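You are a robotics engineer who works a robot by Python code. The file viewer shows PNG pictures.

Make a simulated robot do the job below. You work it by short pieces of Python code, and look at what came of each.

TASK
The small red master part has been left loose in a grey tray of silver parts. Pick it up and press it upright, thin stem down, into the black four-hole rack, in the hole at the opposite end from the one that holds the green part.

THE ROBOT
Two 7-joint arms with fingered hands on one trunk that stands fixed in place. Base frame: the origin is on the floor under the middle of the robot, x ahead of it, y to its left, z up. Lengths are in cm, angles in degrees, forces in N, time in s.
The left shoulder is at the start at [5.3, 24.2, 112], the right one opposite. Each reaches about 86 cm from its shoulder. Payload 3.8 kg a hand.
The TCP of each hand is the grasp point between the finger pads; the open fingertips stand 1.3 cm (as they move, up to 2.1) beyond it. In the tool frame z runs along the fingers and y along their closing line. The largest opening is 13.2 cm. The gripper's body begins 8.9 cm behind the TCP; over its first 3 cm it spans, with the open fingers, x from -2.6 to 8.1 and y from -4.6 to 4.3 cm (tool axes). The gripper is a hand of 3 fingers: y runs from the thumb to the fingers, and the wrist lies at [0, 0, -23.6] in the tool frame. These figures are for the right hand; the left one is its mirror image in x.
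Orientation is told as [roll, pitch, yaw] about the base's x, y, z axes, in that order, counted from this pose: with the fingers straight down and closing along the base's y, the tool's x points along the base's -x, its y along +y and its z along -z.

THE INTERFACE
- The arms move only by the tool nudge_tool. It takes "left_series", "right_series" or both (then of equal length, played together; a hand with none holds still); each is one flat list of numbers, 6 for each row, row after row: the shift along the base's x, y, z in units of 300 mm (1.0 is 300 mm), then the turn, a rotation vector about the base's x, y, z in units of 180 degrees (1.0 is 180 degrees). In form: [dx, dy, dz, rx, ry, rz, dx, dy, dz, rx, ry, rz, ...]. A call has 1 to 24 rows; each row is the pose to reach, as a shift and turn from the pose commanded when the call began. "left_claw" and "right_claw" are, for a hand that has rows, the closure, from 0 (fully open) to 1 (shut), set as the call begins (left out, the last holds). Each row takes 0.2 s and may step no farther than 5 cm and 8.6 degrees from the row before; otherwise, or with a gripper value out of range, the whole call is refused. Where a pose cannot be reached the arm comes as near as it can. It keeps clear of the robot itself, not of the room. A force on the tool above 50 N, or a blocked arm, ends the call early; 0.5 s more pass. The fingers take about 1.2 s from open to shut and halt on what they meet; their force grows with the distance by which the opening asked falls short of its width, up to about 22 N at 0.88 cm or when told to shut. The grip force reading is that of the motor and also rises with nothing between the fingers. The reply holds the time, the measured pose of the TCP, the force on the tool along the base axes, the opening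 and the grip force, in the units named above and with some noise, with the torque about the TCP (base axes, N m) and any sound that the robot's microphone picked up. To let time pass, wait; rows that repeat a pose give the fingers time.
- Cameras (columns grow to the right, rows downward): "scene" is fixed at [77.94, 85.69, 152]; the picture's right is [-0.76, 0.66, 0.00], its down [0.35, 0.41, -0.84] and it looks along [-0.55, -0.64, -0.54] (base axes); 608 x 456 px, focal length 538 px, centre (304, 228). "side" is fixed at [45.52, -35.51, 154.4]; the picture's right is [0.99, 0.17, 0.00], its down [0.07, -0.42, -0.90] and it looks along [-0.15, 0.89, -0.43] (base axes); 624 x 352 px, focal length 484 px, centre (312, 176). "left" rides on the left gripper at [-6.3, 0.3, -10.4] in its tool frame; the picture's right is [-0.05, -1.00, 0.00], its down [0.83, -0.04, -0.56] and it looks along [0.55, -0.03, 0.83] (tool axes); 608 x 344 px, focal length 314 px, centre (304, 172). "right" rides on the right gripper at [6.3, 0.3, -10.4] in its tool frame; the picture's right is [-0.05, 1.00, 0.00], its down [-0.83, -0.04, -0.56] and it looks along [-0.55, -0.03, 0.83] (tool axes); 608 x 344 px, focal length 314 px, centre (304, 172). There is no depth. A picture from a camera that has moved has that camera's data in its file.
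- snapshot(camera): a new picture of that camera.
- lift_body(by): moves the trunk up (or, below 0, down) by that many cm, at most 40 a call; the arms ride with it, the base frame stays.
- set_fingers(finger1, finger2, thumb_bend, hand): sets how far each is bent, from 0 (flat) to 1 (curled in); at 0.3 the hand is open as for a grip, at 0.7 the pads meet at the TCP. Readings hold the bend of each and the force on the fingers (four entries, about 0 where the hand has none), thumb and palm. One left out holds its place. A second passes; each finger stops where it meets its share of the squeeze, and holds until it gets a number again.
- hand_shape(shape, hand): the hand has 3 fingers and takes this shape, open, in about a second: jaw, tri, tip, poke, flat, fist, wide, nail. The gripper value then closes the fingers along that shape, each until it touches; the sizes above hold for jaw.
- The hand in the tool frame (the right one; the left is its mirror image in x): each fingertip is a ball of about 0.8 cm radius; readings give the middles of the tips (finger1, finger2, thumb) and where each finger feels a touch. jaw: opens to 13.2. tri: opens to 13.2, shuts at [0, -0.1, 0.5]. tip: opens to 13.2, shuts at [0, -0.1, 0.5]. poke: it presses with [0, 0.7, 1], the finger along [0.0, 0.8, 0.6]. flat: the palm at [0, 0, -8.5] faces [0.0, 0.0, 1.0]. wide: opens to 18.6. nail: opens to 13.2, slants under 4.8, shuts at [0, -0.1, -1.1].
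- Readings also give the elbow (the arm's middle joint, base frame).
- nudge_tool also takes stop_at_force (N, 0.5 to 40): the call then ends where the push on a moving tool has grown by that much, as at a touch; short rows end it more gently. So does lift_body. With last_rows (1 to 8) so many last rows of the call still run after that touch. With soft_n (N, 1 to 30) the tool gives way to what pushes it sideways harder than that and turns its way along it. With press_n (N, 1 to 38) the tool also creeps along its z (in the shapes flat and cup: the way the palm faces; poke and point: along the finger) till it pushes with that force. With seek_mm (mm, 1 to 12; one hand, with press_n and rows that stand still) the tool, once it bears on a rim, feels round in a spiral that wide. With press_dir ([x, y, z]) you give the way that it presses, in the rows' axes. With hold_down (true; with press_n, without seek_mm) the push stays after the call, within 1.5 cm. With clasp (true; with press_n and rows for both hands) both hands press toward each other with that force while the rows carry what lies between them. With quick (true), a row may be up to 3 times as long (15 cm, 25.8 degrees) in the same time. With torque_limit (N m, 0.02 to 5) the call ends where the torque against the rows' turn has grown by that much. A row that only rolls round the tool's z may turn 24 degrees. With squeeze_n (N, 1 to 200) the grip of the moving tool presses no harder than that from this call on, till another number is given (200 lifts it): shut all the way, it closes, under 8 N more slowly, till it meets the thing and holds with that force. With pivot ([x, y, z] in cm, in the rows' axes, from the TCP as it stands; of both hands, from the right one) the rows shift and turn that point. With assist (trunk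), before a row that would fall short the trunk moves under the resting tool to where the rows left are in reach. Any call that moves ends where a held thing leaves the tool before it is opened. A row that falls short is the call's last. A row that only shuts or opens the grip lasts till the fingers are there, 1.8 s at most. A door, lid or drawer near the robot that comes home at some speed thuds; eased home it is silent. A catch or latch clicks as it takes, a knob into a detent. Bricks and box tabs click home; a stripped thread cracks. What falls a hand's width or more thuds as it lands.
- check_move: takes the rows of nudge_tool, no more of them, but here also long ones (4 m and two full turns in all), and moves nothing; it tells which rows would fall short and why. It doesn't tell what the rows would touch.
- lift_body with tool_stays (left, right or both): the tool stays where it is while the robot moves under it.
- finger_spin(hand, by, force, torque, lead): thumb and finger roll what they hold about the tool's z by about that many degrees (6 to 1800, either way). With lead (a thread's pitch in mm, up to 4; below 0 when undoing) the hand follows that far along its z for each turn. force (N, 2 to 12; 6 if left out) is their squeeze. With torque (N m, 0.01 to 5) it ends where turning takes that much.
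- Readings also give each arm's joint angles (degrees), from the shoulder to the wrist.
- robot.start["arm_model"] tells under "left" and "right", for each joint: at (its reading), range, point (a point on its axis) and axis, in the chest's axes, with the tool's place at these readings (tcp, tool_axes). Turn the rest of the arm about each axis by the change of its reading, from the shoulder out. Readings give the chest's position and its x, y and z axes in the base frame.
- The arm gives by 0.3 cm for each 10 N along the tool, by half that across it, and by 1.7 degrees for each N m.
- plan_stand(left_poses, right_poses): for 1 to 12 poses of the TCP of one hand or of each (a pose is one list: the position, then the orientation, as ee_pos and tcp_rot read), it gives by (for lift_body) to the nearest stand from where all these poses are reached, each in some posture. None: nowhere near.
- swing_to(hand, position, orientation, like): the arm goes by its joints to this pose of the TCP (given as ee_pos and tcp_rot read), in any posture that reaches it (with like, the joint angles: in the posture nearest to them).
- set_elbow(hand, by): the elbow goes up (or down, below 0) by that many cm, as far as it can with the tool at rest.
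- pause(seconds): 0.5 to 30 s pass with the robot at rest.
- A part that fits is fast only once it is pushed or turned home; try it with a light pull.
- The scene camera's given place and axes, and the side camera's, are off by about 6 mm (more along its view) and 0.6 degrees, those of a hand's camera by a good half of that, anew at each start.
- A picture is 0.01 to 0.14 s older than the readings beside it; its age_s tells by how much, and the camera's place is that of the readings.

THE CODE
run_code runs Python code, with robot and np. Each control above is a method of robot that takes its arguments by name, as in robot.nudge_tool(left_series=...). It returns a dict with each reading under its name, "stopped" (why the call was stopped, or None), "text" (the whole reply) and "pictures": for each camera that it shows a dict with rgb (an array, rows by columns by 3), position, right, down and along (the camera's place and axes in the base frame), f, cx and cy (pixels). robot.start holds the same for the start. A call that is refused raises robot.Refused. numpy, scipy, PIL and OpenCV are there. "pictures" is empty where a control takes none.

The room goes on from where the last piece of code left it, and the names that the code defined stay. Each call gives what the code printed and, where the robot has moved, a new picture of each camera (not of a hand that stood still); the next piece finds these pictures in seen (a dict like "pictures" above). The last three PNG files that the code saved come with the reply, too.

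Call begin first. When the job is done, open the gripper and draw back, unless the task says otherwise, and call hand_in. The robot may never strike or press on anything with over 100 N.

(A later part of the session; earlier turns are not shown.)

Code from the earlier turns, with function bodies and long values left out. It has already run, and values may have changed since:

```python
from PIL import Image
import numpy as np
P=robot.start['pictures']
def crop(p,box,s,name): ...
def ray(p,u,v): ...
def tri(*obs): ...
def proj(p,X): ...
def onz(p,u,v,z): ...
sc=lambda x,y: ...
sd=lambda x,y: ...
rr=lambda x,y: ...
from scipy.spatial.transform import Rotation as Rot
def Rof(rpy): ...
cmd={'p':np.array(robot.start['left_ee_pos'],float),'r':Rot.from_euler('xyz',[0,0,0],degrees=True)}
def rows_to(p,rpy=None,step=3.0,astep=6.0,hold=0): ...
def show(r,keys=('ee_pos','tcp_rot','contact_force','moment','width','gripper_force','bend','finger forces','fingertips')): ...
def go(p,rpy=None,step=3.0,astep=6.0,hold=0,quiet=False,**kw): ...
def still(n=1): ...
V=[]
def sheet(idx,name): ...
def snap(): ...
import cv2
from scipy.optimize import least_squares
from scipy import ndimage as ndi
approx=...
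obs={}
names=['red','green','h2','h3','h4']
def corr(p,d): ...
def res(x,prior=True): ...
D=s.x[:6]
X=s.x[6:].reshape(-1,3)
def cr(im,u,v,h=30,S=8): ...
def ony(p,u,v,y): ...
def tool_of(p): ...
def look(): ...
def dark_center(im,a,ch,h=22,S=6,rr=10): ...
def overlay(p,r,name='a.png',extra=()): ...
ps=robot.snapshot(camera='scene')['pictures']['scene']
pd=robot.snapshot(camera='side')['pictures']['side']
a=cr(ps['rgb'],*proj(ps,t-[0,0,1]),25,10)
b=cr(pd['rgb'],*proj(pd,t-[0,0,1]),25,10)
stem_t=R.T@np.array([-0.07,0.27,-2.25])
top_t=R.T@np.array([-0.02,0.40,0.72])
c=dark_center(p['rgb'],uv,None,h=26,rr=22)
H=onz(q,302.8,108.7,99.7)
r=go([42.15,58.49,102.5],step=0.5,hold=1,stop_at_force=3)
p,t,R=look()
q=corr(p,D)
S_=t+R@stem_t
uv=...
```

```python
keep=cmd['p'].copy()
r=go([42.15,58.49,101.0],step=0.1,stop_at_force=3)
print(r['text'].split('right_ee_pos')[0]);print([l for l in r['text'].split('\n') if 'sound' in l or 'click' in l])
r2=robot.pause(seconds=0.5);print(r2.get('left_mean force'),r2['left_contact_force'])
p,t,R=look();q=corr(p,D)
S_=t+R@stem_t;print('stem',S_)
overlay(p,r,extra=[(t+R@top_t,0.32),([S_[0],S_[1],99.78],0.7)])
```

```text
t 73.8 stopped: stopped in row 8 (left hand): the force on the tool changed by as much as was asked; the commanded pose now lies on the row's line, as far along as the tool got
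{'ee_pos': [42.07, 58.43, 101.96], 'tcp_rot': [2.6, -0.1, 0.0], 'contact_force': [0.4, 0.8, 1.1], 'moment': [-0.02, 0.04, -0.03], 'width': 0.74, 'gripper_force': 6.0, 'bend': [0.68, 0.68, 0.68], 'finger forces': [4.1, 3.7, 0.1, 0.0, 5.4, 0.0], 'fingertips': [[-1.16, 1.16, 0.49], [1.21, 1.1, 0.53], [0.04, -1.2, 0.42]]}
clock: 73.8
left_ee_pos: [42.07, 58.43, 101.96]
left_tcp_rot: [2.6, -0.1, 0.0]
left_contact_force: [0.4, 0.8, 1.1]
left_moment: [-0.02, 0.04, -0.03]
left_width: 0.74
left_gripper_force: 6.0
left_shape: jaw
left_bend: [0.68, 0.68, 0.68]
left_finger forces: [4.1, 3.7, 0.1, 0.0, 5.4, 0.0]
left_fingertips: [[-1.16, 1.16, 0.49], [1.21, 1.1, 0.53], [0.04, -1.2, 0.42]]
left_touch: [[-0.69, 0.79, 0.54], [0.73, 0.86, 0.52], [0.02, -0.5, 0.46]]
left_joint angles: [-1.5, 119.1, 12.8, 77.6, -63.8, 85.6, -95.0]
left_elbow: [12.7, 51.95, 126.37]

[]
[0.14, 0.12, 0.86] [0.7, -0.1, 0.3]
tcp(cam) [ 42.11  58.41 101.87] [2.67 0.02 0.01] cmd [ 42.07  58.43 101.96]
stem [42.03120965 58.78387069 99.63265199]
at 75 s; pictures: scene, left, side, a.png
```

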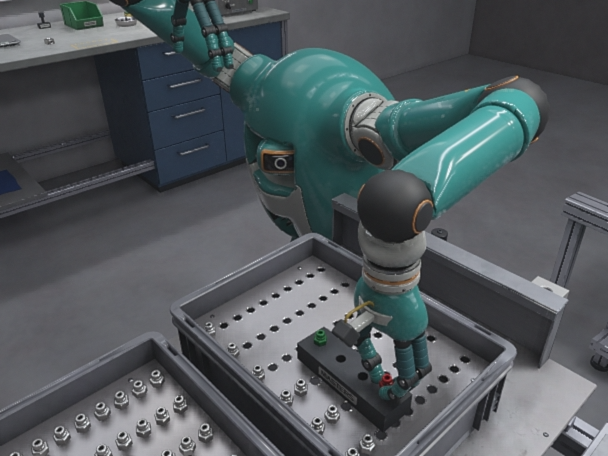

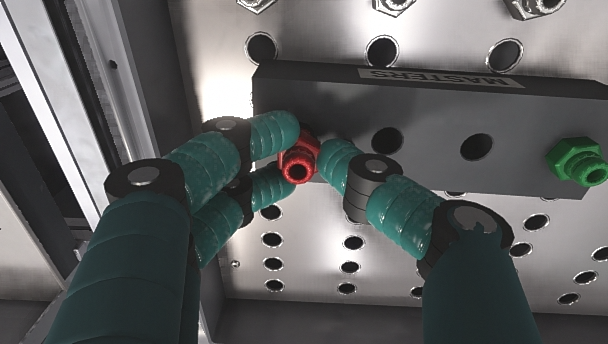

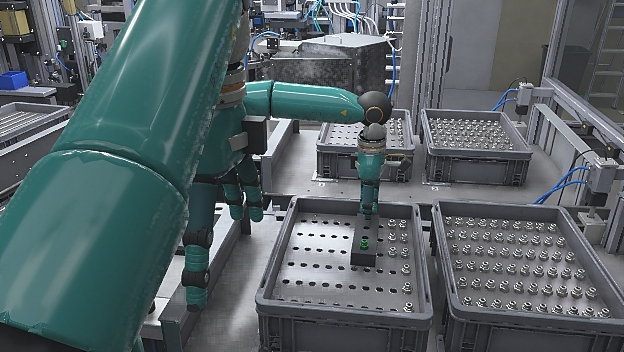

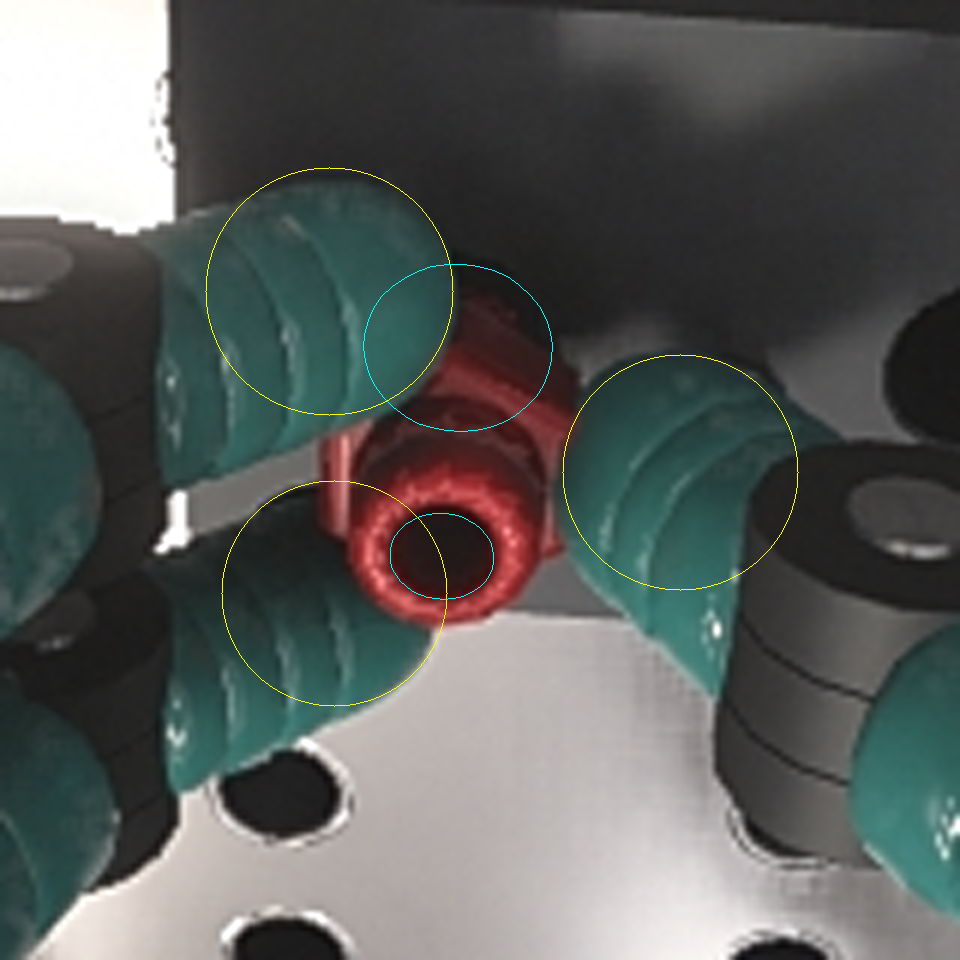

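```python
def step(d,**kw):
    d=np.array(d,float)
    rows=[float(x) for x in list(d/30)+[0,0,0]]*3
    r=robot.nudge_tool(left_series=rows,**kw);cmd['p']=cmd['p']+d
    extra=[l for l in r['text'].split('\n') if not l.startswith(('left','right','chest','trunk','clock'))]
    print(np.round(cmd['p'],2),r['left_ee_pos'],'F',r.get('left_mean force'),'w',r['left_width'],r['left_finger forces'],r.get('left_touch'),extra)
    return r
r=step([0,0,0],left_claw=1.0,squeeze_n=12)
for i in range(4):
    r=step([0,0,-0.1])
    if r['left_mean force'][2]>8: break
p,t,R=look();q=corr(p,D)
S_=t+R@stem_t;print('stem',S_)
overlay(p,r,extra=[(t+R@top_t,0.32),([S_[0],S_[1],99.78],0.7)])
```

```text
[ 42.07  58.43 101.96] [42.06, 58.44, 101.94] F [-0.38, -0.03, 0.84] w 0.79 [7.1, 6.1, 0.0, 0.2, 10.2, 0.1] [[-0.72, 0.83, 0.47], [0.68, 0.75, 0.52], [-0.02, -0.47, 0.39]] []
[ 42.07  58.43 101.86] [42.06, 58.42, 101.91] F [0.1, 0.05, 1.6] w 0.79 [7.3, 6.3, 0.0, 0.0, 10.7, 0.0] [[-0.69, 0.71, 0.35], [0.67, 0.85, 0.6], [-0.05, -0.56, 0.43]] []
[ 42.07  58.43 101.76] [41.99, 58.56, 101.92] F [-0.11, -0.63, 3.9] w 0.8 [7.5, 6.9, 0.1, 0.0, 11.3, 0.0] [[-0.69, 0.76, 0.4], [0.73, 0.88, 0.52], [-0.02, -0.55, 0.41]] []
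[ 42.07  58.43 101.66] [41.99, 58.56, 101.92] F [0.5, -0.63, 3.82] w 0.8 [7.4, 7.0, 0.0, 0.1, 11.3, 0.1] [[-0.75, 0.75, 0.45], [0.66, 0.84, 0.52], [0.01, -0.52, 0.4]] []
[ 42.07  58.43 101.56] [42.01, 58.59, 101.88] F [0.87, -1.17, 6.14] w 0.78 [7.6, 7.3, 0.0, 0.0, 12.1, 0.1] [[-0.66, 0.78, 0.39], [0.71, 0.78, 0.47], [0.02, -0.45, 0.43]] []
tcp(cam) [ 41.98  58.5  101.82] [ 2.63 -0.07 -0.15] cmd [ 42.07  58.43 101.56]
stem [41.91214937 58.87192204 99.58343731]
at 79 s; pictures: scene, side, a.png
```

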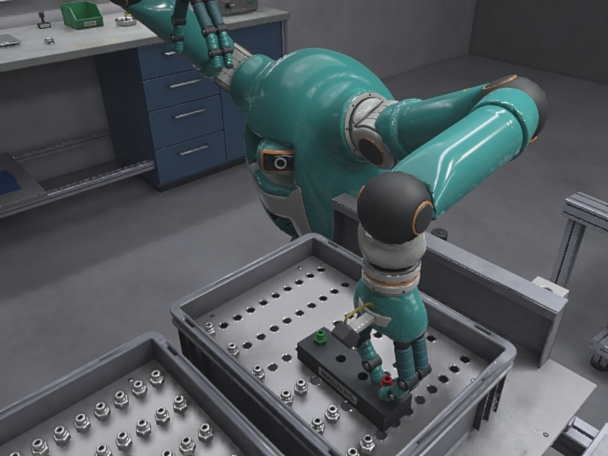

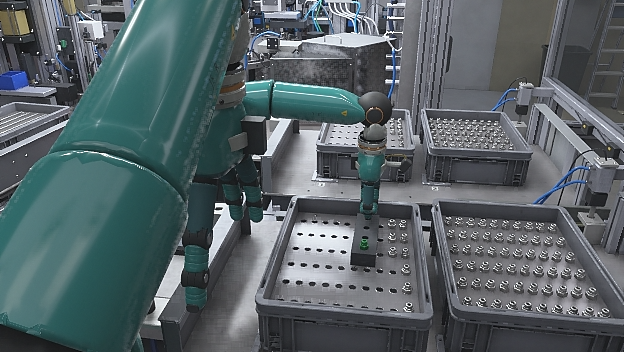

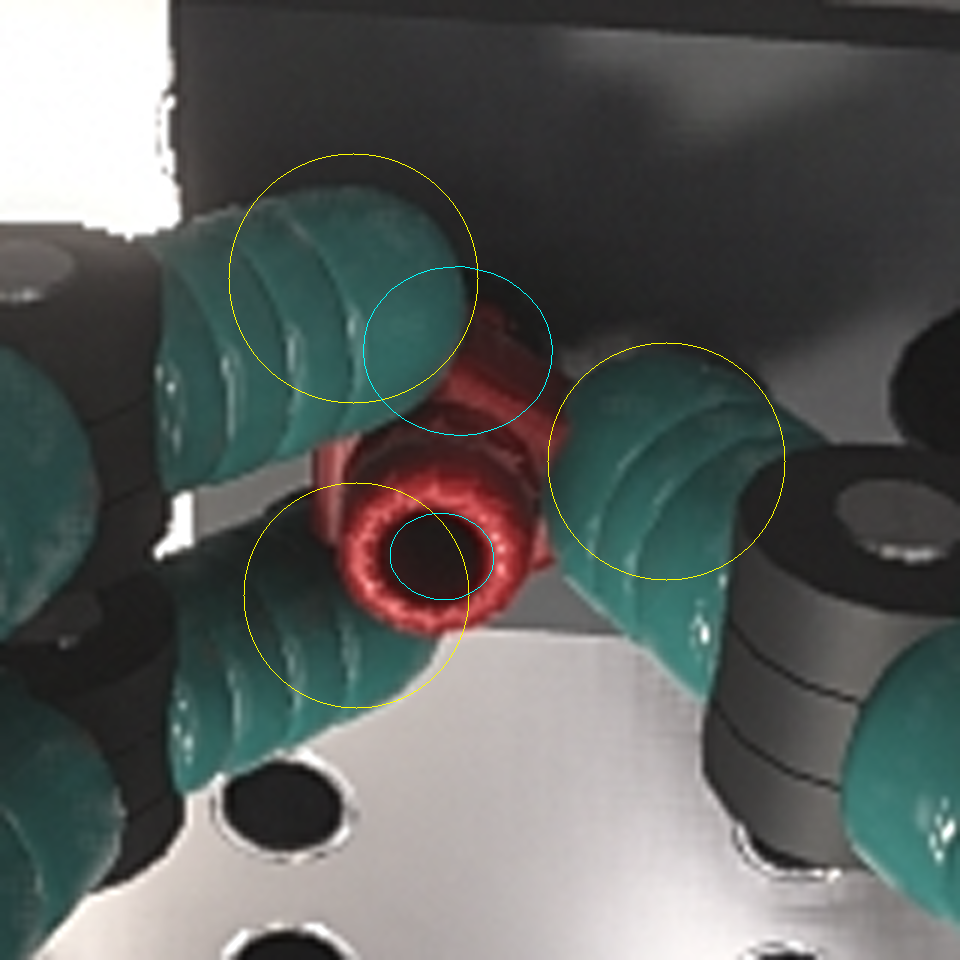

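```python
r=step([0,0,0.3])
# refined bundle with plate holes and per-view pose noise
def blobs(p):
    g=cv2.GaussianBlur(p['rgb'].astype(np.float32).mean(2),(0,0),0.7)
    big=cv2.resize(g,None,fx=3,fy=3,interpolation=cv2.INTER_CUBIC)
    m=(big<85).astype(np.uint8);cs,_=cv2.findContours(m,cv2.RETR_LIST,cv2.CHAIN_APPROX_NONE);out=[]
    for c in cs:
        A=cv2.contourArea(c)
        if A<500 or A>7000: continue
        (x,y),(a,b),an=cv2.fitEllipse(c)
        if abs(A/(np.pi*a*b/4)-1)<0.012 and cv2.arcLength(c,True)<1.12*np.pi*np.sqrt((a*a+b*b)/2): out.append(((x+.5)/3,(y+.5)/3))
    return out
pts=[];ob2=[]
for i,v in enumerate(V):
    q=corr(v['pic'],D)
    for u,w in blobs(v['pic']):
        Xp=onz(q,u,w,96.9)
        if not(26<Xp[0]<51.5 and 29<Xp[1]<63): continue
        Xt=onz(q,u,w,99.78)
        if 39.3<Xt[0]<44.6 and 44.7<Xt[1]<61: continue
        for j,Y in enumerate(pts):
            if np.linalg.norm(Y-Xp)<0.8: break
        else: pts.append(Xp);j=len(pts)-1
        ob2.append((j,i,u,w))
cnt=np.bincount([o[0] for o in ob2]);ob2=[o for o in ob2 if cnt[o[0]]>=2];ids=sorted({o[0] for o in ob2});print(len(ids),len(ob2))
nV=len(V)
def unpack(x): return x[:6],x[6:21].reshape(5,3),x[21],x[22:22+6*nV].reshape(nV,6),x[22+6*nV:].reshape(-1,2)
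def res2(x):
    d,Xn,zp,dv,Y=unpack(x);Q=[corr(V[i]['pic'],d+dv[i]) for i in range(nV)];out=[]
    for (k,i),(u,w,a) in obs.items(): out+=list((proj(Q[i],Xn[names.index(k)])-[u,w])/0.25)
    for j,i,u,w in ob2: out+=list((proj(Q[i],np.r_[Y[ids.index(j)],zp])-[u,w])/0.25)
    out+=list(d[:3]/0.35)+list(d[3:]/0.4)+list((dv/np.array([.1,.1,.1,.1,.1,.1])).ravel())+[(Xn[3,2]-99.8)/0.1]
    return np.array(out)
x0=np.r_[D,X.ravel(),96.9,np.zeros(6*nV),np.array([pts[j][:2] for j in ids]).ravel()]
s2=least_squares(res2,x0,loss='soft_l1',max_nfev=12);d2,Xn,zp,dv,Y=unpack(s2.x)
print(np.round(d2,2));print(np.round(Xn,3),zp,np.sqrt(np.mean(s2.fun[:2*(len(obs)+len(ob2))]**2))*.25)
ims=[]
for k,i in [('h4',4),('h2',2),('h2',7),('h3',7)]:
    u,w=approx[k][i];a=cr(V[i]['pic']['rgb'],u,w,22,10).astype(float);ims.append(np.clip(a*2.8,0,255).astype(np.uint8))
Image.fromarray(np.vstack([np.hstack(ims[:2]),np.hstack(ims[2:])])).save('a.png')
```

```text
[ 42.07  58.43 101.86] [41.82, 58.52, 101.77] F [0.19, -0.74, 2.45] w 0.76 [7.8, 6.7, 0.0, 0.0, 11.3, 0.1] [[-0.66, 0.83, 0.32], [0.68, 0.8, 0.49], [-0.06, -0.52, 0.39]] []
45 200
[-0.19 -0.09 -0.13 -0.01  0.44  0.23]
[[ 46.479  41.021  99.862]
 [ 41.963  46.826 101.637]
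 [ 41.971  50.842  99.813]
 [ 41.961  54.836  99.782]
 [ 41.954  58.847  99.755]] 96.84778147450177 0.7801896598750899
at 80 s; pictures: scene, side, a.png
```

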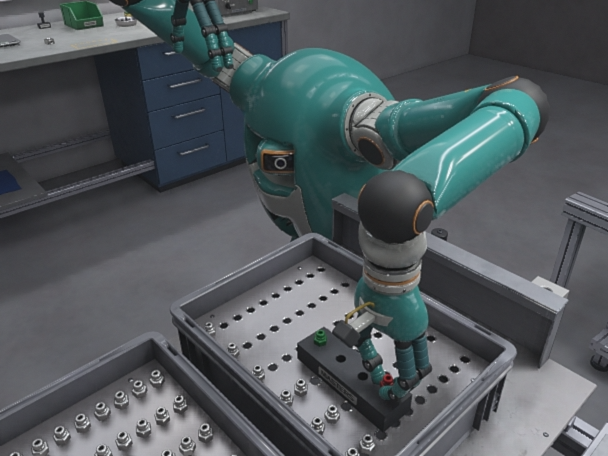

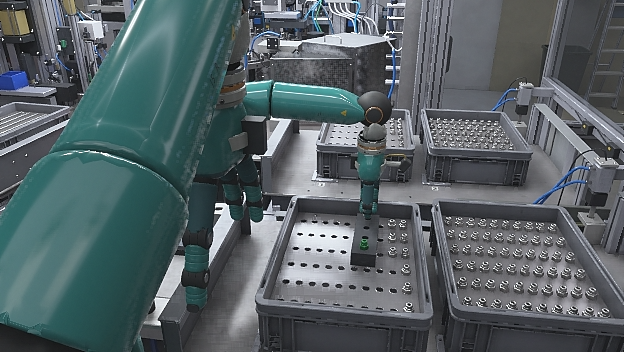

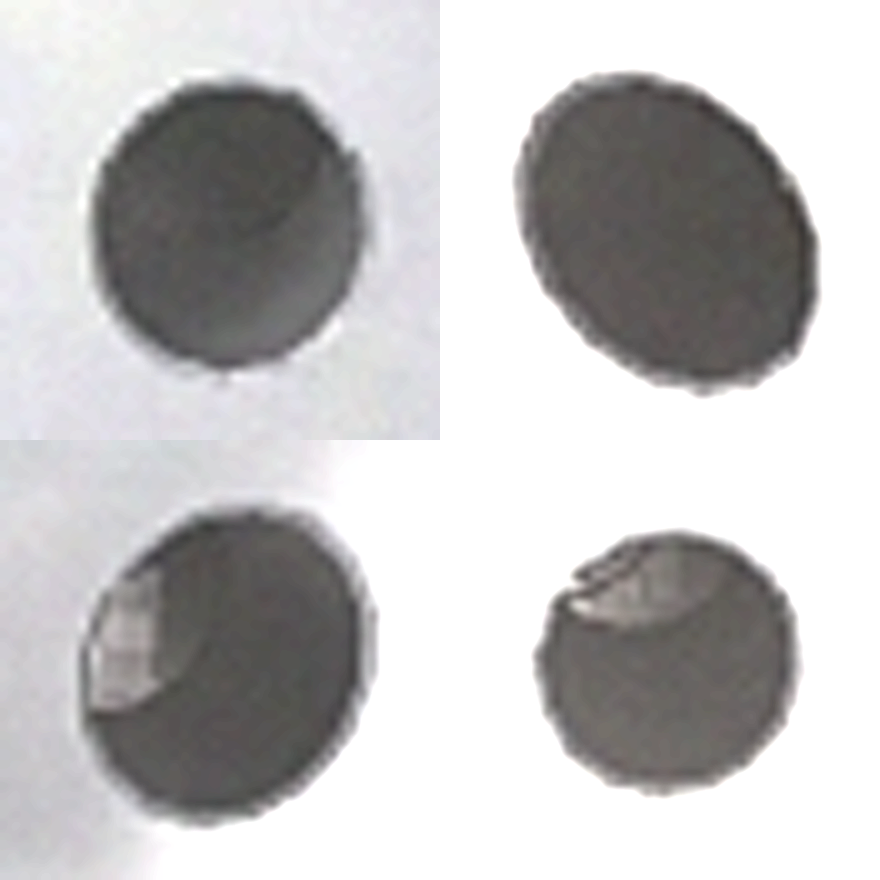

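```python
def topuv():
    p=robot.snapshot(camera='left')['pictures']['left']
    im=p['rgb'].astype(float);sub=cv2.resize(im[150:200,272:322],None,fx=6,fy=6,interpolation=cv2.INTER_CUBIC)
    g=ndi.gaussian_filter(sub[...,0],2)
    lab,n=ndi.label(g<85);best=None
    for k in range(1,n+1):
        m=lab==k
        if 3000<m.sum()<14000 and not(m[0].any() or m[-1].any() or m[:,0].any() or m[:,-1].any()):
            cy,cx=ndi.center_of_mass(m);best=(round(272+cx/6,1),round(150+cy/6,1),int(m.sum()/36))
    return best,p
r=step([0,0,0],left_claw=1.0,squeeze_n=18);print(topuv()[0])
for i in range(7):
    r=step([0,0,-0.15]);b,p=topuv();print('   top',b,np.round(tool_of(p)[0],2))
    if r['left_mean force'][2]>14 or b is None or b[1]>177: break
t,R=tool_of(p);S_=t+R@stem_t
overlay(p,r,extra=[(t+R@top_t,0.32),([S_[0],S_[1],99.78],0.7)])
```

```text
[ 42.07  58.43 101.86] [41.8, 58.53, 101.74] F [0.34, -0.62, 2.24] w 0.81 [10.3, 9.8, 0.0, 0.0, 16.2, 0.1] [[-0.7, 0.78, 0.35], [0.63, 0.78, 0.54], [-0.01, -0.49, 0.31]] []
(np.float64(294.4), np.float64(173.8), 218)
[ 42.07  58.43 101.71] [42.01, 58.44, 101.78] F [0.1, -0.7, 4.24] w 0.81 [10.2, 10.7, 0.0, 0.1, 17.1, 0.0] [[-0.64, 0.85, 0.39], [0.69, 0.79, 0.4], [-0.01, -0.46, 0.23]] []
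   top (np.float64(294.8), np.float64(173.4), 217) [ 42.02  58.6  101.85]
[ 42.07  58.43 101.56] [41.98, 58.45, 101.74] F [0.46, 0.0, 6.02] w 0.81 [11.0, 11.9, 0.1, 0.0, 16.8, 0.0] [[-0.68, 0.79, 0.39], [0.71, 0.76, 0.42], [-0.02, -0.4, 0.25]] []
   top (np.float64(294.8), np.float64(173.0), 222) [ 42.1   58.44 101.87]
[ 42.07  58.43 101.41] [41.98, 58.41, 101.7] F [0.26, 0.47, 6.17] w 0.84 [12.1, 13.5, 0.1, 0.0, 16.9, 0.0] [[-0.76, 0.77, 0.44], [0.86, 0.83, 0.4], [-0.03, -0.48, 0.3]] []
   top (np.float64(294.6), np.float64(172.9), 223) [ 42.1   58.4  101.83]
[ 42.07  58.43 101.26] [42.04, 58.6, 101.69] F [0.68, -0.35, 8.11] w 0.84 [13.9, 15.3, 0.0, 0.0, 17.4, 0.1] [[-0.84, 0.78, 0.36], [0.86, 0.71, 0.38], [0.03, -0.53, 0.31]] []
   top (np.float64(294.9), np.float64(172.7), 229) [ 42.02  58.49 101.61]
[ 42.07  58.43 101.11] [42.04, 58.61, 101.55] F [0.58, 0.17, 9.1] w 0.85 [15.0, 16.9, 0.1, 0.0, 17.8, 0.1] [[-0.86, 0.75, 0.39], [0.82, 0.67, 0.4], [-0.01, -0.55, 0.26]] []
   top (np.float64(294.8), np.float64(172.5), 240) [ 42.04  58.51 101.61]
[ 42.07  58.43 100.96] [42.05, 58.57, 101.44] F [1.23, -0.02, 11.1] w 0.89 [16.3, 18.7, 0.0, 0.0, 18.3, 0.0] [[-0.81, 0.86, 0.38], [0.81, 0.69, 0.34], [-0.03, -0.54, 0.29]] []
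   top (np.float64(295.0), np.float64(172.3), 236) [ 42.08  58.44 101.5 ]
[ 42.07  58.43 100.81] [42.04, 58.55, 101.39] F [0.78, 0.1, 11.26] w 0.83 [17.5, 19.4, 0.0, 0.1, 17.7, 0.1] [[-0.82, 0.8, 0.38], [0.81, 0.61, 0.35], [-0.03, -0.44, 0.35]] []
   top (np.float64(295.1), np.float64(172.6), 246) [ 41.94  58.67 101.43]
at 85 s; pictures: scene, left, side, a.png
```

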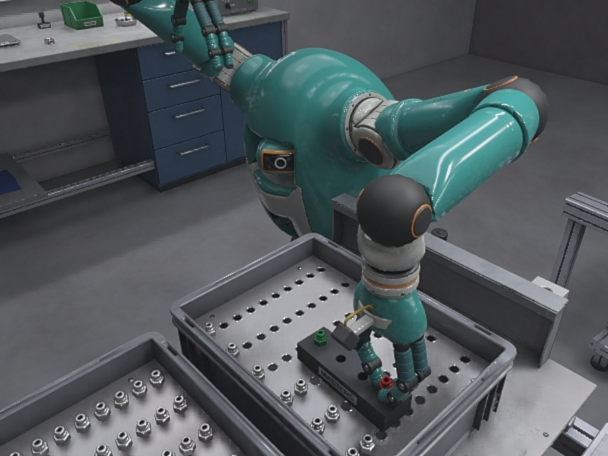

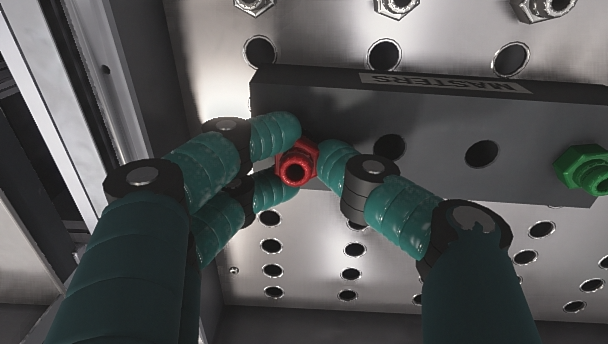

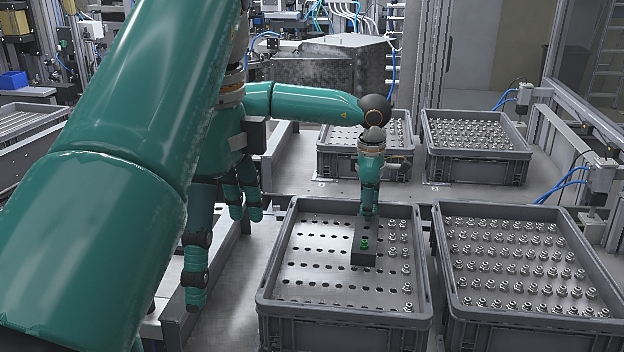

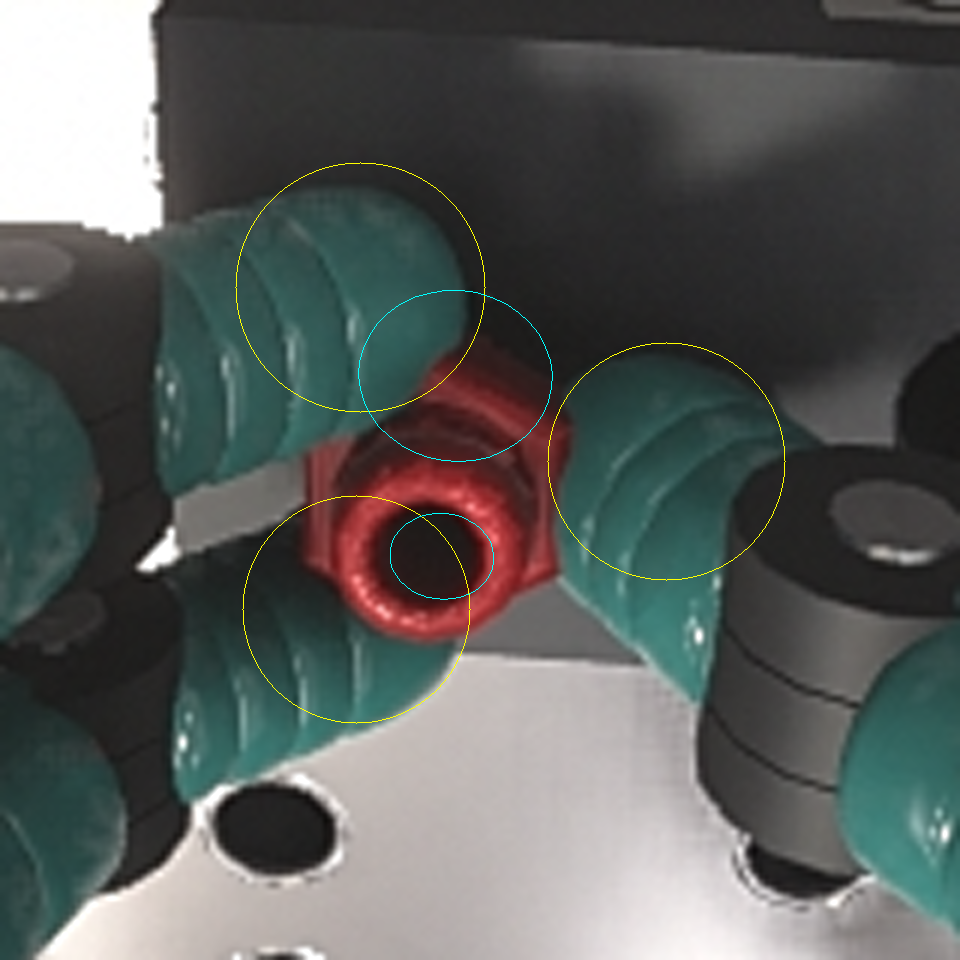

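```python
p_push=p
r=step([0,0,0.45])
b,p=topuv();print(b);p_rel=p
def gam(a,g=0.6): return (255*(a/255.)**g).astype(np.uint8)
Image.fromarray(np.hstack([gam(cr(p_push['rgb'],298,160,35,10)),gam(cr(p['rgb'],298,160,35,10))])).save('a.png')
ps=robot.snapshot(camera='scene')['pictures']['scene']
Image.fromarray(cr(ps['rgb'],388,385,25,16)).save('b.png')
print(blobs(p))
```

```text
[ 42.07  58.43 101.26] [42.01, 58.59, 101.48] F [-0.48, -1.81, 5.8] w 0.77 [16.4, 18.1, 0.1, 0.0, 17.2, 0.0] [[-0.81, 0.82, 0.42], [0.7, 0.66, 0.4], [0.07, -0.49, 0.42]] []
(np.float64(295.2), np.float64(173.6), 247)
[(590.59326171875, 283.20281982421875), (351.168701171875, 272.3651123046875), (273.2470703125, 268.66412353515625), (524.304931640625, 255.2463175455729), (355.116943359375, 247.8117879231771), (271.9593505859375, 244.2525634765625), (540.7028401692709, 227.6351114908854), (295.1734212239583, 173.72479248046875)]
at 86 s; pictures: scene, side, a.png, b.png
```

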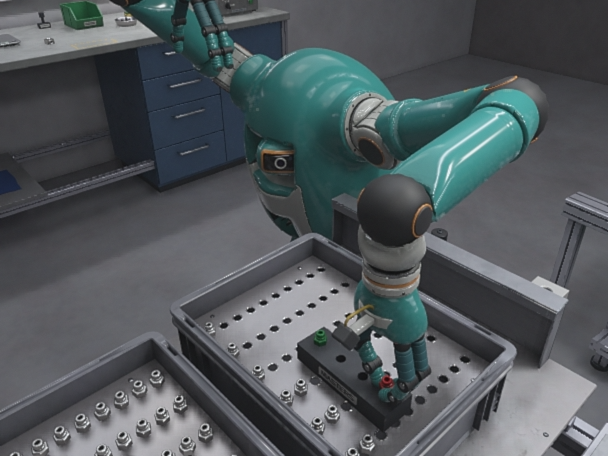

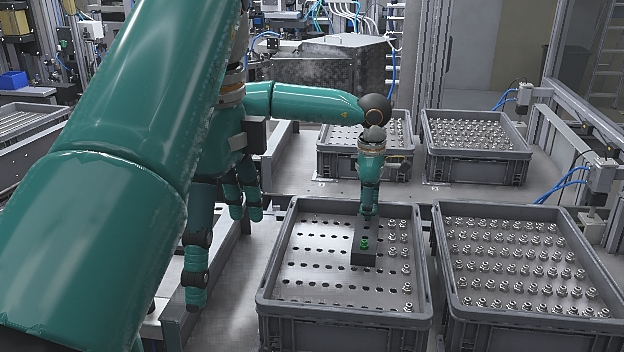

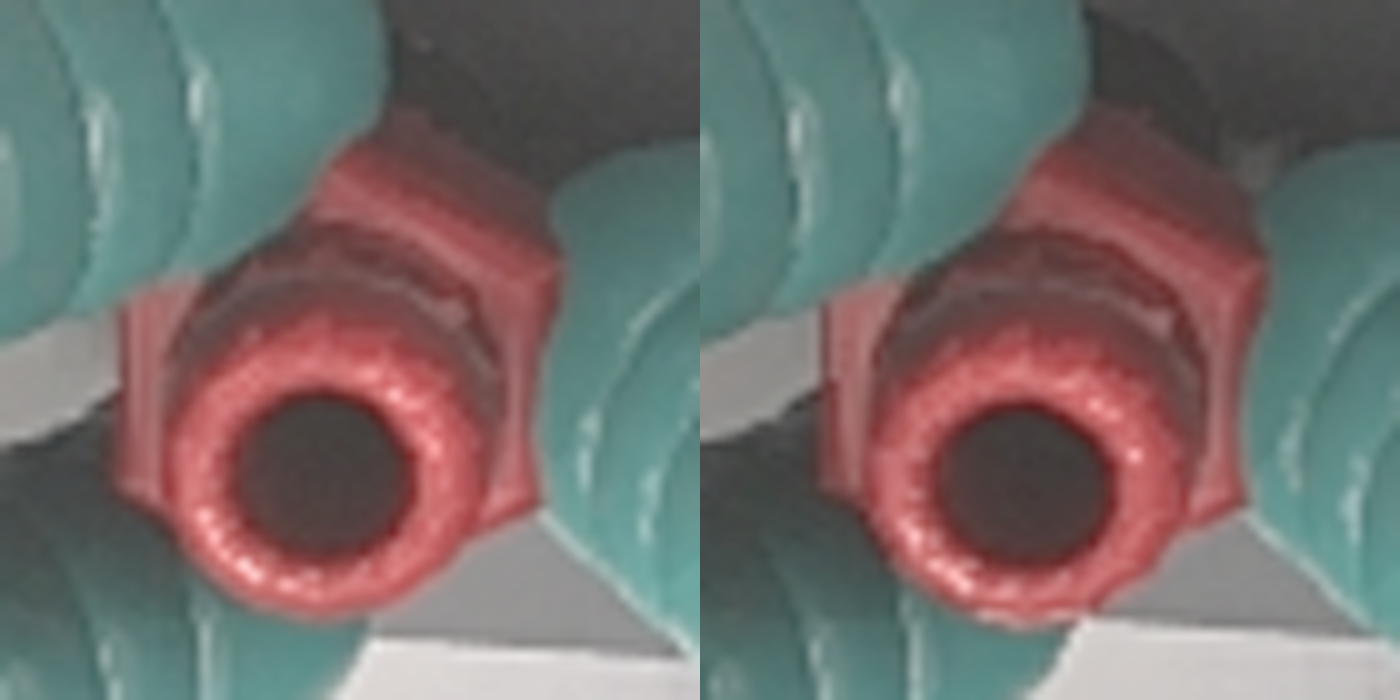

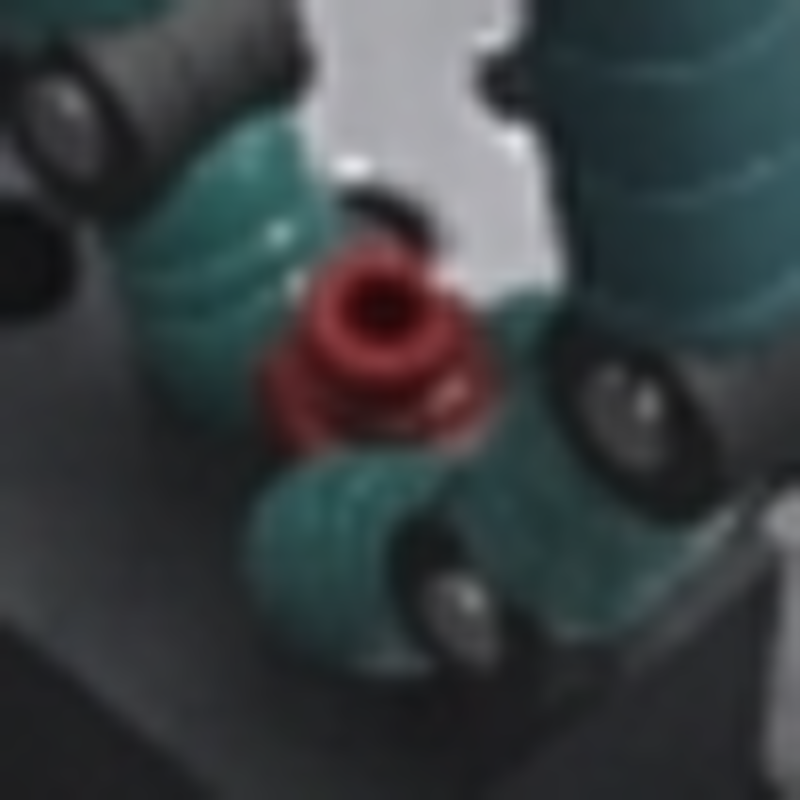

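```python
def campose(p,Dd=d2):
    # true camera pose from the plate's holes and the rack's holes
    q0=corr(p,Dd);o=[]
    W=[np.r_[y,zp] for y in Y]+[Xn[2],Xn[3],Xn[4]]
    UV=np.array([proj(q0,w) for w in W])
    for u,w in blobs(p):
        e=np.linalg.norm(UV-[u,w],axis=1);j=e.argmin()
        if e[j]<9: o.append((W[j],u,w))
    return o
def pnp(p,extra=()):
    o=campose(p)+list(extra)
    f=lambda d:np.r_[np.concatenate([(proj(corr(p,d2+d),w)-[u,v])/0.4 for w,u,v in o]),d/np.array([.12,.12,.12,.15,.15,.15])]
    s=least_squares(f,np.zeros(6),loss='soft_l1');print('pnp',len(o),np.round(s.x,2),np.round(np.sqrt(np.mean(s.fun[:-6]**2))*.4,2))
    return corr(p,d2+s.x)
def dark_ell(p,a,h=24):
    a=[int(a[0]),int(a[1])];g=cr(p['rgb'],a[0],a[1],h,6).astype(float).mean(2);g=ndi.gaussian_filter(g,2);c=h*6
    yy,xx=np.mgrid[:2*c,:2*c];rad=np.hypot(xx-c,yy-c)
    th=(np.median(g[rad<30])+np.percentile(g[(rad>110)&(rad<135)],40))/2
    lab,n=ndi.label(g<th);m=ndi.binary_fill_holes(lab==lab[c,c]);cy,cx=ndi.center_of_mass(m)
    return a[0]-h+(cx+.5)/6,a[1]-h+(cy+.5)/6
q=corr(p_rel,d2)
e2=dark_ell(p_rel,proj(q,Xn[2]));print(e2,proj(q,Xn[2]))
q=pnp(p_rel,[(Xn[2],*e2)])
def hexc(k,z,r=0.981): a=np.radians(60*k);return np.array([r*np.cos(a),r*np.sin(a),z])
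f10=lambda x,y:np.array([263+x/10,125+y/10])
cor=[(np.array([0,0,1.05]),f10(325,487)),(hexc(-1,-0.04),f10(567,268)),(hexc(-2,-0.04),f10(546,500)),(hexc(2,-0.04),f10(120,487)),(hexc(0,-0.04),f10(362,135)),(hexc(0,-0.7),f10(402,100)),(hexc(-1,-0.7),f10(556,205))]
def fp(x):
    Rp=Rot.from_rotvec(x[3:],degrees=True).as_matrix()
    return np.concatenate([proj(q,x[:3]+Rp@m)-uv for m,uv in cor])
s=least_squares(fp,[42,58.85,101.5,0,0,0]);x=s.x;Rp=Rot.from_rotvec(x[3:],degrees=True).as_matrix()
print(np.round(x,2),np.round(s.fun,1));print('stem tip',x[:3]+Rp@[0,0,-1.93],'hole',Xn[4])
big=gam(cr(p_rel['rgb'],298,155,40,12));F=lambda X:((proj(q,X)-[258,115])*12).astype(np.int32)
def circ(C,r,Rp=np.eye(3),col=(0,255,255)): cv2.polylines(big,[np.array([F(C+Rp@[r*np.cos(a),r*np.sin(a),0]) for a in np.linspace(0,6.284,40)])],True,col,1)
circ(Xn[4],0.695,col=(255,255,0));circ(x[:3]+Rp@[0,0,-1.93],0.54,Rp);circ(x[:3]+Rp@[0,0,1.05],0.32,Rp);circ(x[:3]+Rp@[0,0,0.95],0.6,Rp)
for z in (-0.04,-0.7): cv2.polylines(big,[np.array([F(x[:3]+Rp@hexc(k,z)) for k in range(6)])],True,(0,255,0),1)
Image.fromarray(big).save('a.png')
```

```text
(np.float64(481.56509676546216), np.float64(152.0842536202463)) [485.24938915 149.26454666]
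pnp 8 [ 0.18 -0.1   0.05  0.01  0.01 -0.12] 0.13
[ 4.1820e+01  5.8780e+01  1.0148e+02 -9.7000e-01  1.0270e+01 -1.0000e-02] [ 0.2 -0.3  0.3  0.6  0.4  0.4  1.  -1.5 -0.2  0.3 -3.2 -1.1  1.4  1.5]
stem tip [41.47401338 58.75091744 99.57790617] hole [41.95384303 58.84688057 99.75537093]
at 86 s; pictures: a.png
```

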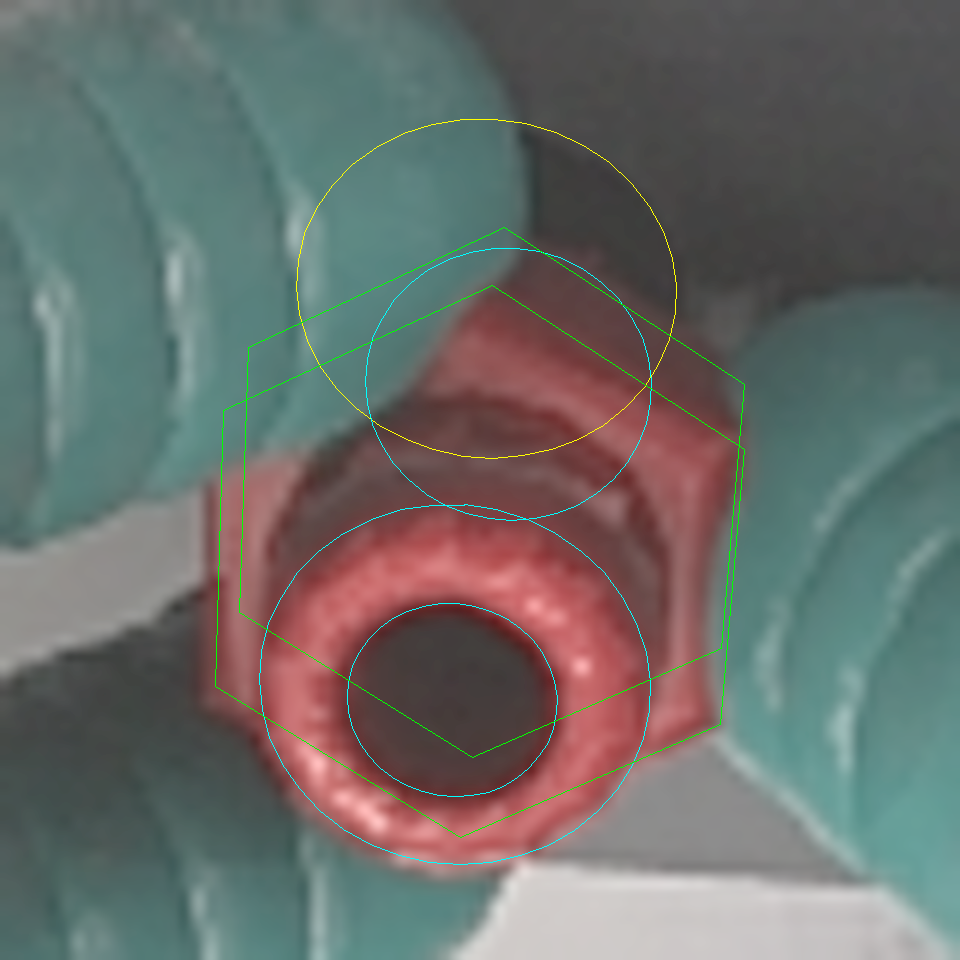

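```python
S0=P['scene']
so=[(Xn[0],(220+241/5,290+223/5)),(Xn[1],(220+503/5,290+209/5)),(Xn[2],(220+604/5,290+343/5)),(Xn[3],(220+714/5,290+431/5)),(Xn[4],(220+833/5,290+526/5))]
s=least_squares(lambda d:np.r_[np.concatenate([(proj(corr(S0,d),w)-uv)/0.2 for w,uv in so]),d/0.6],np.zeros(6));SC=corr(S0,s.x);print(np.round(s.x,2),np.round(s.fun[:10]*.2,2))
T=tri((SC,363+383/16,360+310/16),(q,*f10(325,487)));print('top',T)
for zt in [0]:
    top=T[0]
    # hex-top centre: on its ray, 1.05 from the top
    uvh=(f10(567,268)+f10(120,487))/2
    o,d=ray(q,*uvh);ts=np.linspace(10,14,4000);Ps=o+ts[:,None]*d;e=np.linalg.norm(Ps-top,axis=1)
    for L in (1.0,1.1,1.2):
        i0=e.argmin();j=i0+np.abs(e[i0:]-L).argmin();ax=(top-Ps[j])/L
        print(L,'axis',np.round(ax,3),'tip',np.round(top-3.0*ax,2))
# dimensions from upright views
for i in (9,10):
    qq=pnp(V[i]['pic']);u0,v0={9:(300,196),10:(296,242)}[i];x0_={9:283,10:835-540}[i]
    for nm,py,y in {10:[('hex top',770,.85),('hex bot',708,.85),('stem bot',628,.54),('top ctr',935,0)],9:[('hex top',752,.85),('hex bot',695,.85),('stem bot',628,.54),('top ctr',922,0)]}[i]:
        print(nm,np.round(ony(qq,u0-30+x0_/9,v0-30+(py-540)/9,41.02+y),2))
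```

```text
[ 0.01  0.09 -0.69  0.07 -0.36  0.24] [-0.06 -0.11 -0.07  0.27  0.06 -0.17  0.05 -0.07  0.02  0.09]
top (array([ 42.15,  58.8 , 102.69]), [0.03, 0.03])
1.0 axis [0.183 0.015 0.983] tip [41.6  58.76 99.74]
1.1 axis [0.218 0.011 0.976] tip [41.5  58.77 99.76]
1.2 axis [0.246 0.008 0.969] tip [41.41 58.78 99.78]
pnp 16 [ 0.03  0.09  0.02 -0.01 -0.05 -0.09] 0.08
hex top [46.47 41.87 98.98]
hex bot [46.46 41.87 98.28]
stem bot [46.48 41.56 96.95]
top ctr [46.51 41.02 99.85]
pnp 15 [-0.07  0.18 -0.02  0.21 -0.13  0.14] 1.6
hex top [46.46 41.87 98.96]
hex bot [46.45 41.87 98.27]
stem bot [46.45 41.56 96.99]
top ctr [46.5  41.02 99.88]
at 86 s; pictures: none, as the robot has not moved
```

```python
r=step([0,0,0.2],left_claw=1.0,squeeze_n=12)
for i in range(5):
    r=step([0,0,0.15]);print(topuv()[0])
r=go(cmd['p']+[0,0,3],step=0.6)
p,t,R=look()
ps=robot.snapshot(camera='scene')['pictures']['scene']
u,v=proj(SC,t-[0,0,0.5])
Image.fromarray(np.hstack([gam(cr(p['rgb'],298,160,35,10)),gam(cr(ps['rgb'],u,v,25,14))])).save('a.png');print(int(u),int(v))
```

```text
[ 42.07  58.43 101.46] [41.96, 58.58, 101.63] F [-0.32, -0.27, 3.2] w 0.76 [14.1, 14.6, 0.0, 0.1, 11.5, 0.0] [[-0.79, 0.79, 0.34], [0.73, 0.81, 0.45], [0.0, -0.46, 0.4]] []
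[ 42.07  58.43 101.61] [42.03, 58.65, 101.62] F [-0.17, -0.21, 1.31] w 0.69 [13.6, 13.2, 0.0, 0.0, 10.4, 0.1] [[-0.67, 0.79, 0.49], [0.68, 0.75, 0.49], [0.01, -0.53, 0.46]] []
(np.float64(294.2), np.float64(174.4), 228)
[ 42.07  58.43 101.76] [41.84, 58.65, 101.87] F [0.37, -0.09, 0.18] w 0.69 [13.8, 12.9, 0.0, 0.0, 10.3, 0.0] [[-0.7, 0.79, 0.39], [0.71, 0.88, 0.48], [-0.1, -0.46, 0.37]] []
(np.float64(294.1), np.float64(174.7), 223)
[ 42.07  58.43 101.91] [41.99, 58.61, 101.81] F [0.01, -0.45, 0.18] w 0.69 [13.7, 12.8, 0.0, 0.0, 10.2, 0.0] [[-0.7, 0.81, 0.41], [0.7, 0.81, 0.54], [-0.05, -0.55, 0.42]] []
(np.float64(294.2), np.float64(174.7), 219)
[ 42.07  58.43 102.06] [41.89, 58.57, 102.1] F [-0.16, 0.04, 0.12] w 0.69 [13.7, 12.9, 0.0, 0.0, 10.3, 0.0] [[-0.74, 0.87, 0.44], [0.67, 0.79, 0.47], [-0.08, -0.44, 0.36]] []
(np.float64(294.1), np.float64(174.7), 229)
[ 42.07  58.43 102.21] [41.83, 58.65, 102.2] F [0.2, 0.16, 0.15] w 0.69 [13.5, 13.3, 0.0, 0.0, 10.5, 0.0] [[-0.72, 0.82, 0.43], [0.7, 0.64, 0.48], [-0.03, -0.46, 0.41]] []
(np.float64(294.1), np.float64(174.7), 230)
t 91.8 stopped: None
{'ee_pos': [42.04, 58.61, 105.2], 'tcp_rot': [2.7, 0.0, 0.1], 'contact_force': [-0.1, -0.8, -0.7], 'moment': [0.0, 0.02, 0.04], 'width': 0.76, 'gripper_force': 12.1, 'bend': [0.69, 0.69, 0.68], 'finger forces': [13.0, 13.2, 0.0, 0.0, 10.5, 0.0], 'fingertips': [[-1.15, 1.1, 0.45], [1.2, 0.97, 0.37], [0.0, -1.09, 0.41]]}
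tcp(cam) [ 41.99  58.52 105.35] [ 2.57  0.02 -0.02] cmd [ 42.07  58.43 105.21]
387 364
at 92 s; pictures: scene, left, side, a.png
```

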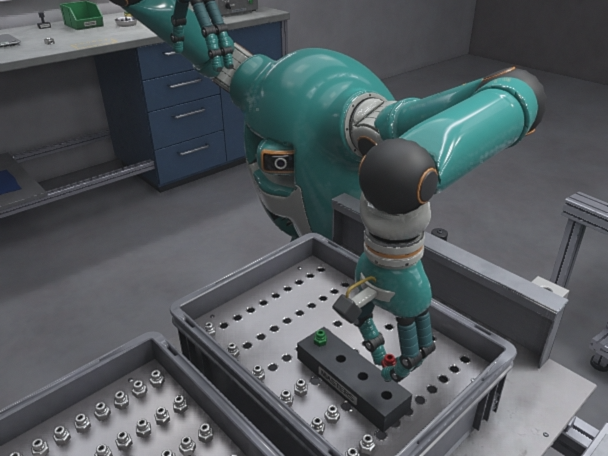

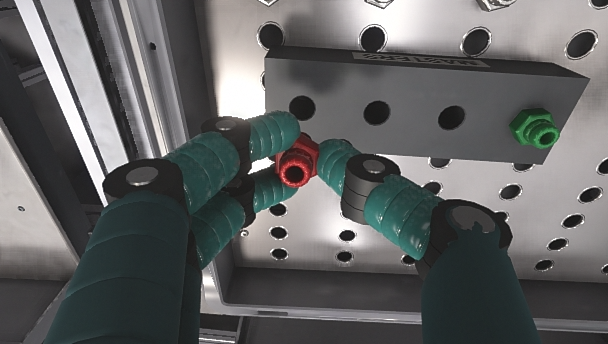

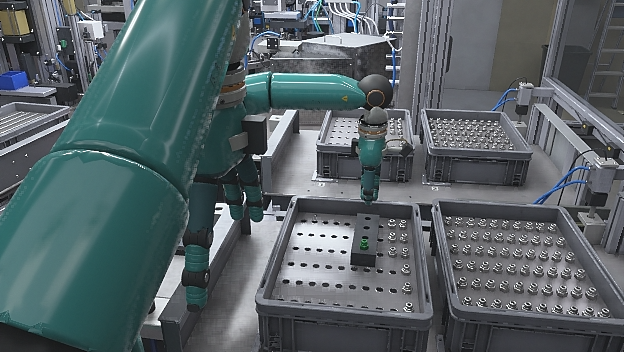

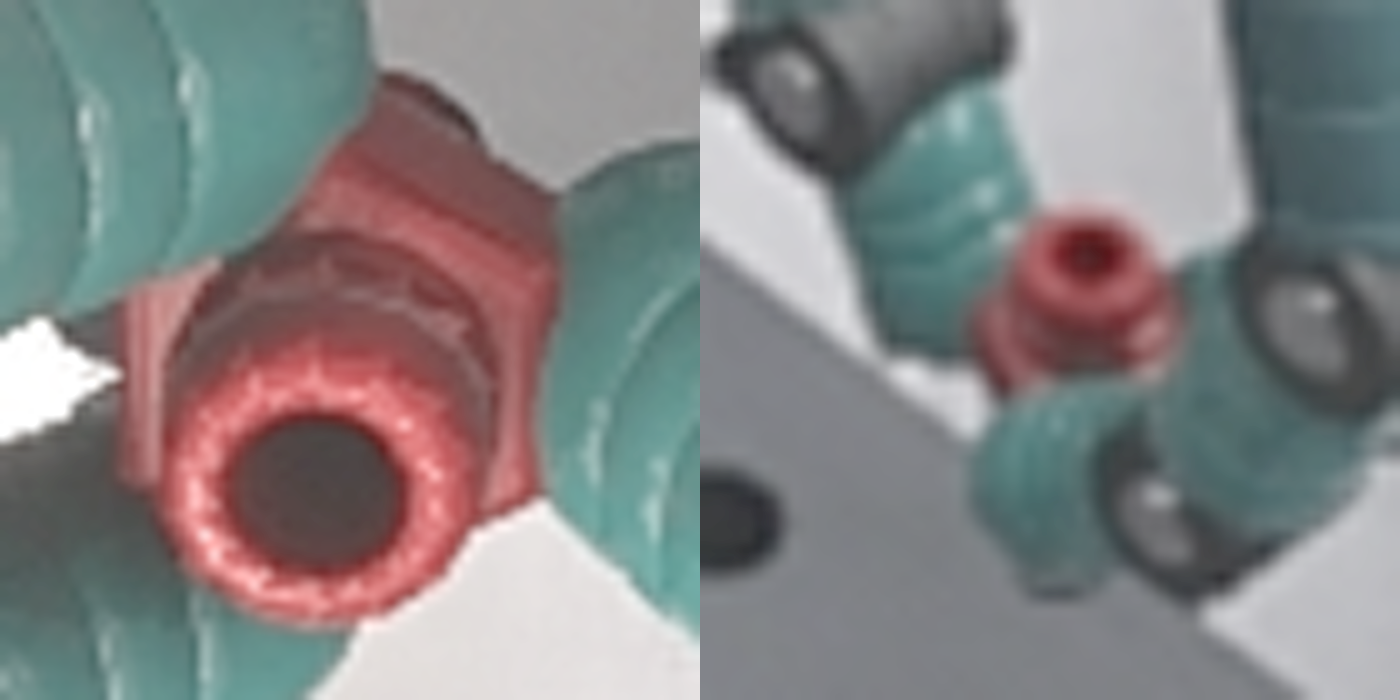

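```python
r=go([38.6,58.5,104],[0,-15,0],step=1.5,astep=4,left_claw=1.0,squeeze_n=8)
p,t,R=look();q=corr(p,d2)
u,v=proj(q,Xn[4]);u3,v3=proj(q,Xn[3])
acc=[p['rgb'].astype(float)]+[robot.snapshot(camera='left')['pictures']['left']['rgb'].astype(float) for i in range(3)]
m=np.mean(acc,0).astype(np.float32)
a=np.clip(cr(m,u,v,25,12)*3,0,255).astype(np.uint8);b=np.clip(cr(m,u3,v3,25,12)*3,0,255).astype(np.uint8)
Image.fromarray(np.hstack([a,b])).save('a.png');print(q['position'])
```

```text
t 93.6 stopped: None
{'ee_pos': [38.49, 58.63, 103.92], 'tcp_rot': [0.1, -15.0, 0.0], 'contact_force': [0.1, -0.5, -0.5], 'moment': [0.01, 0.03, 0.01], 'width': 0.76, 'gripper_force': 8.3, 'bend': [0.68, 0.69, 0.68], 'finger forces': [10.4, 11.1, 0.1, 0.0, 7.1, 0.0], 'fingertips': [[-1.15, 1.1, 0.45], [1.22, 0.99, 0.49], [0.03, -1.08, 0.37]]}
tcp(cam) [ 38.51  58.57 103.91] [  0.04 -14.95  -0.  ] cmd [ 38.6  58.5 104. ]
[ 42.02503149  59.06612626 115.66962402]
at 94 s; pictures: scene, left, side, a.png
```

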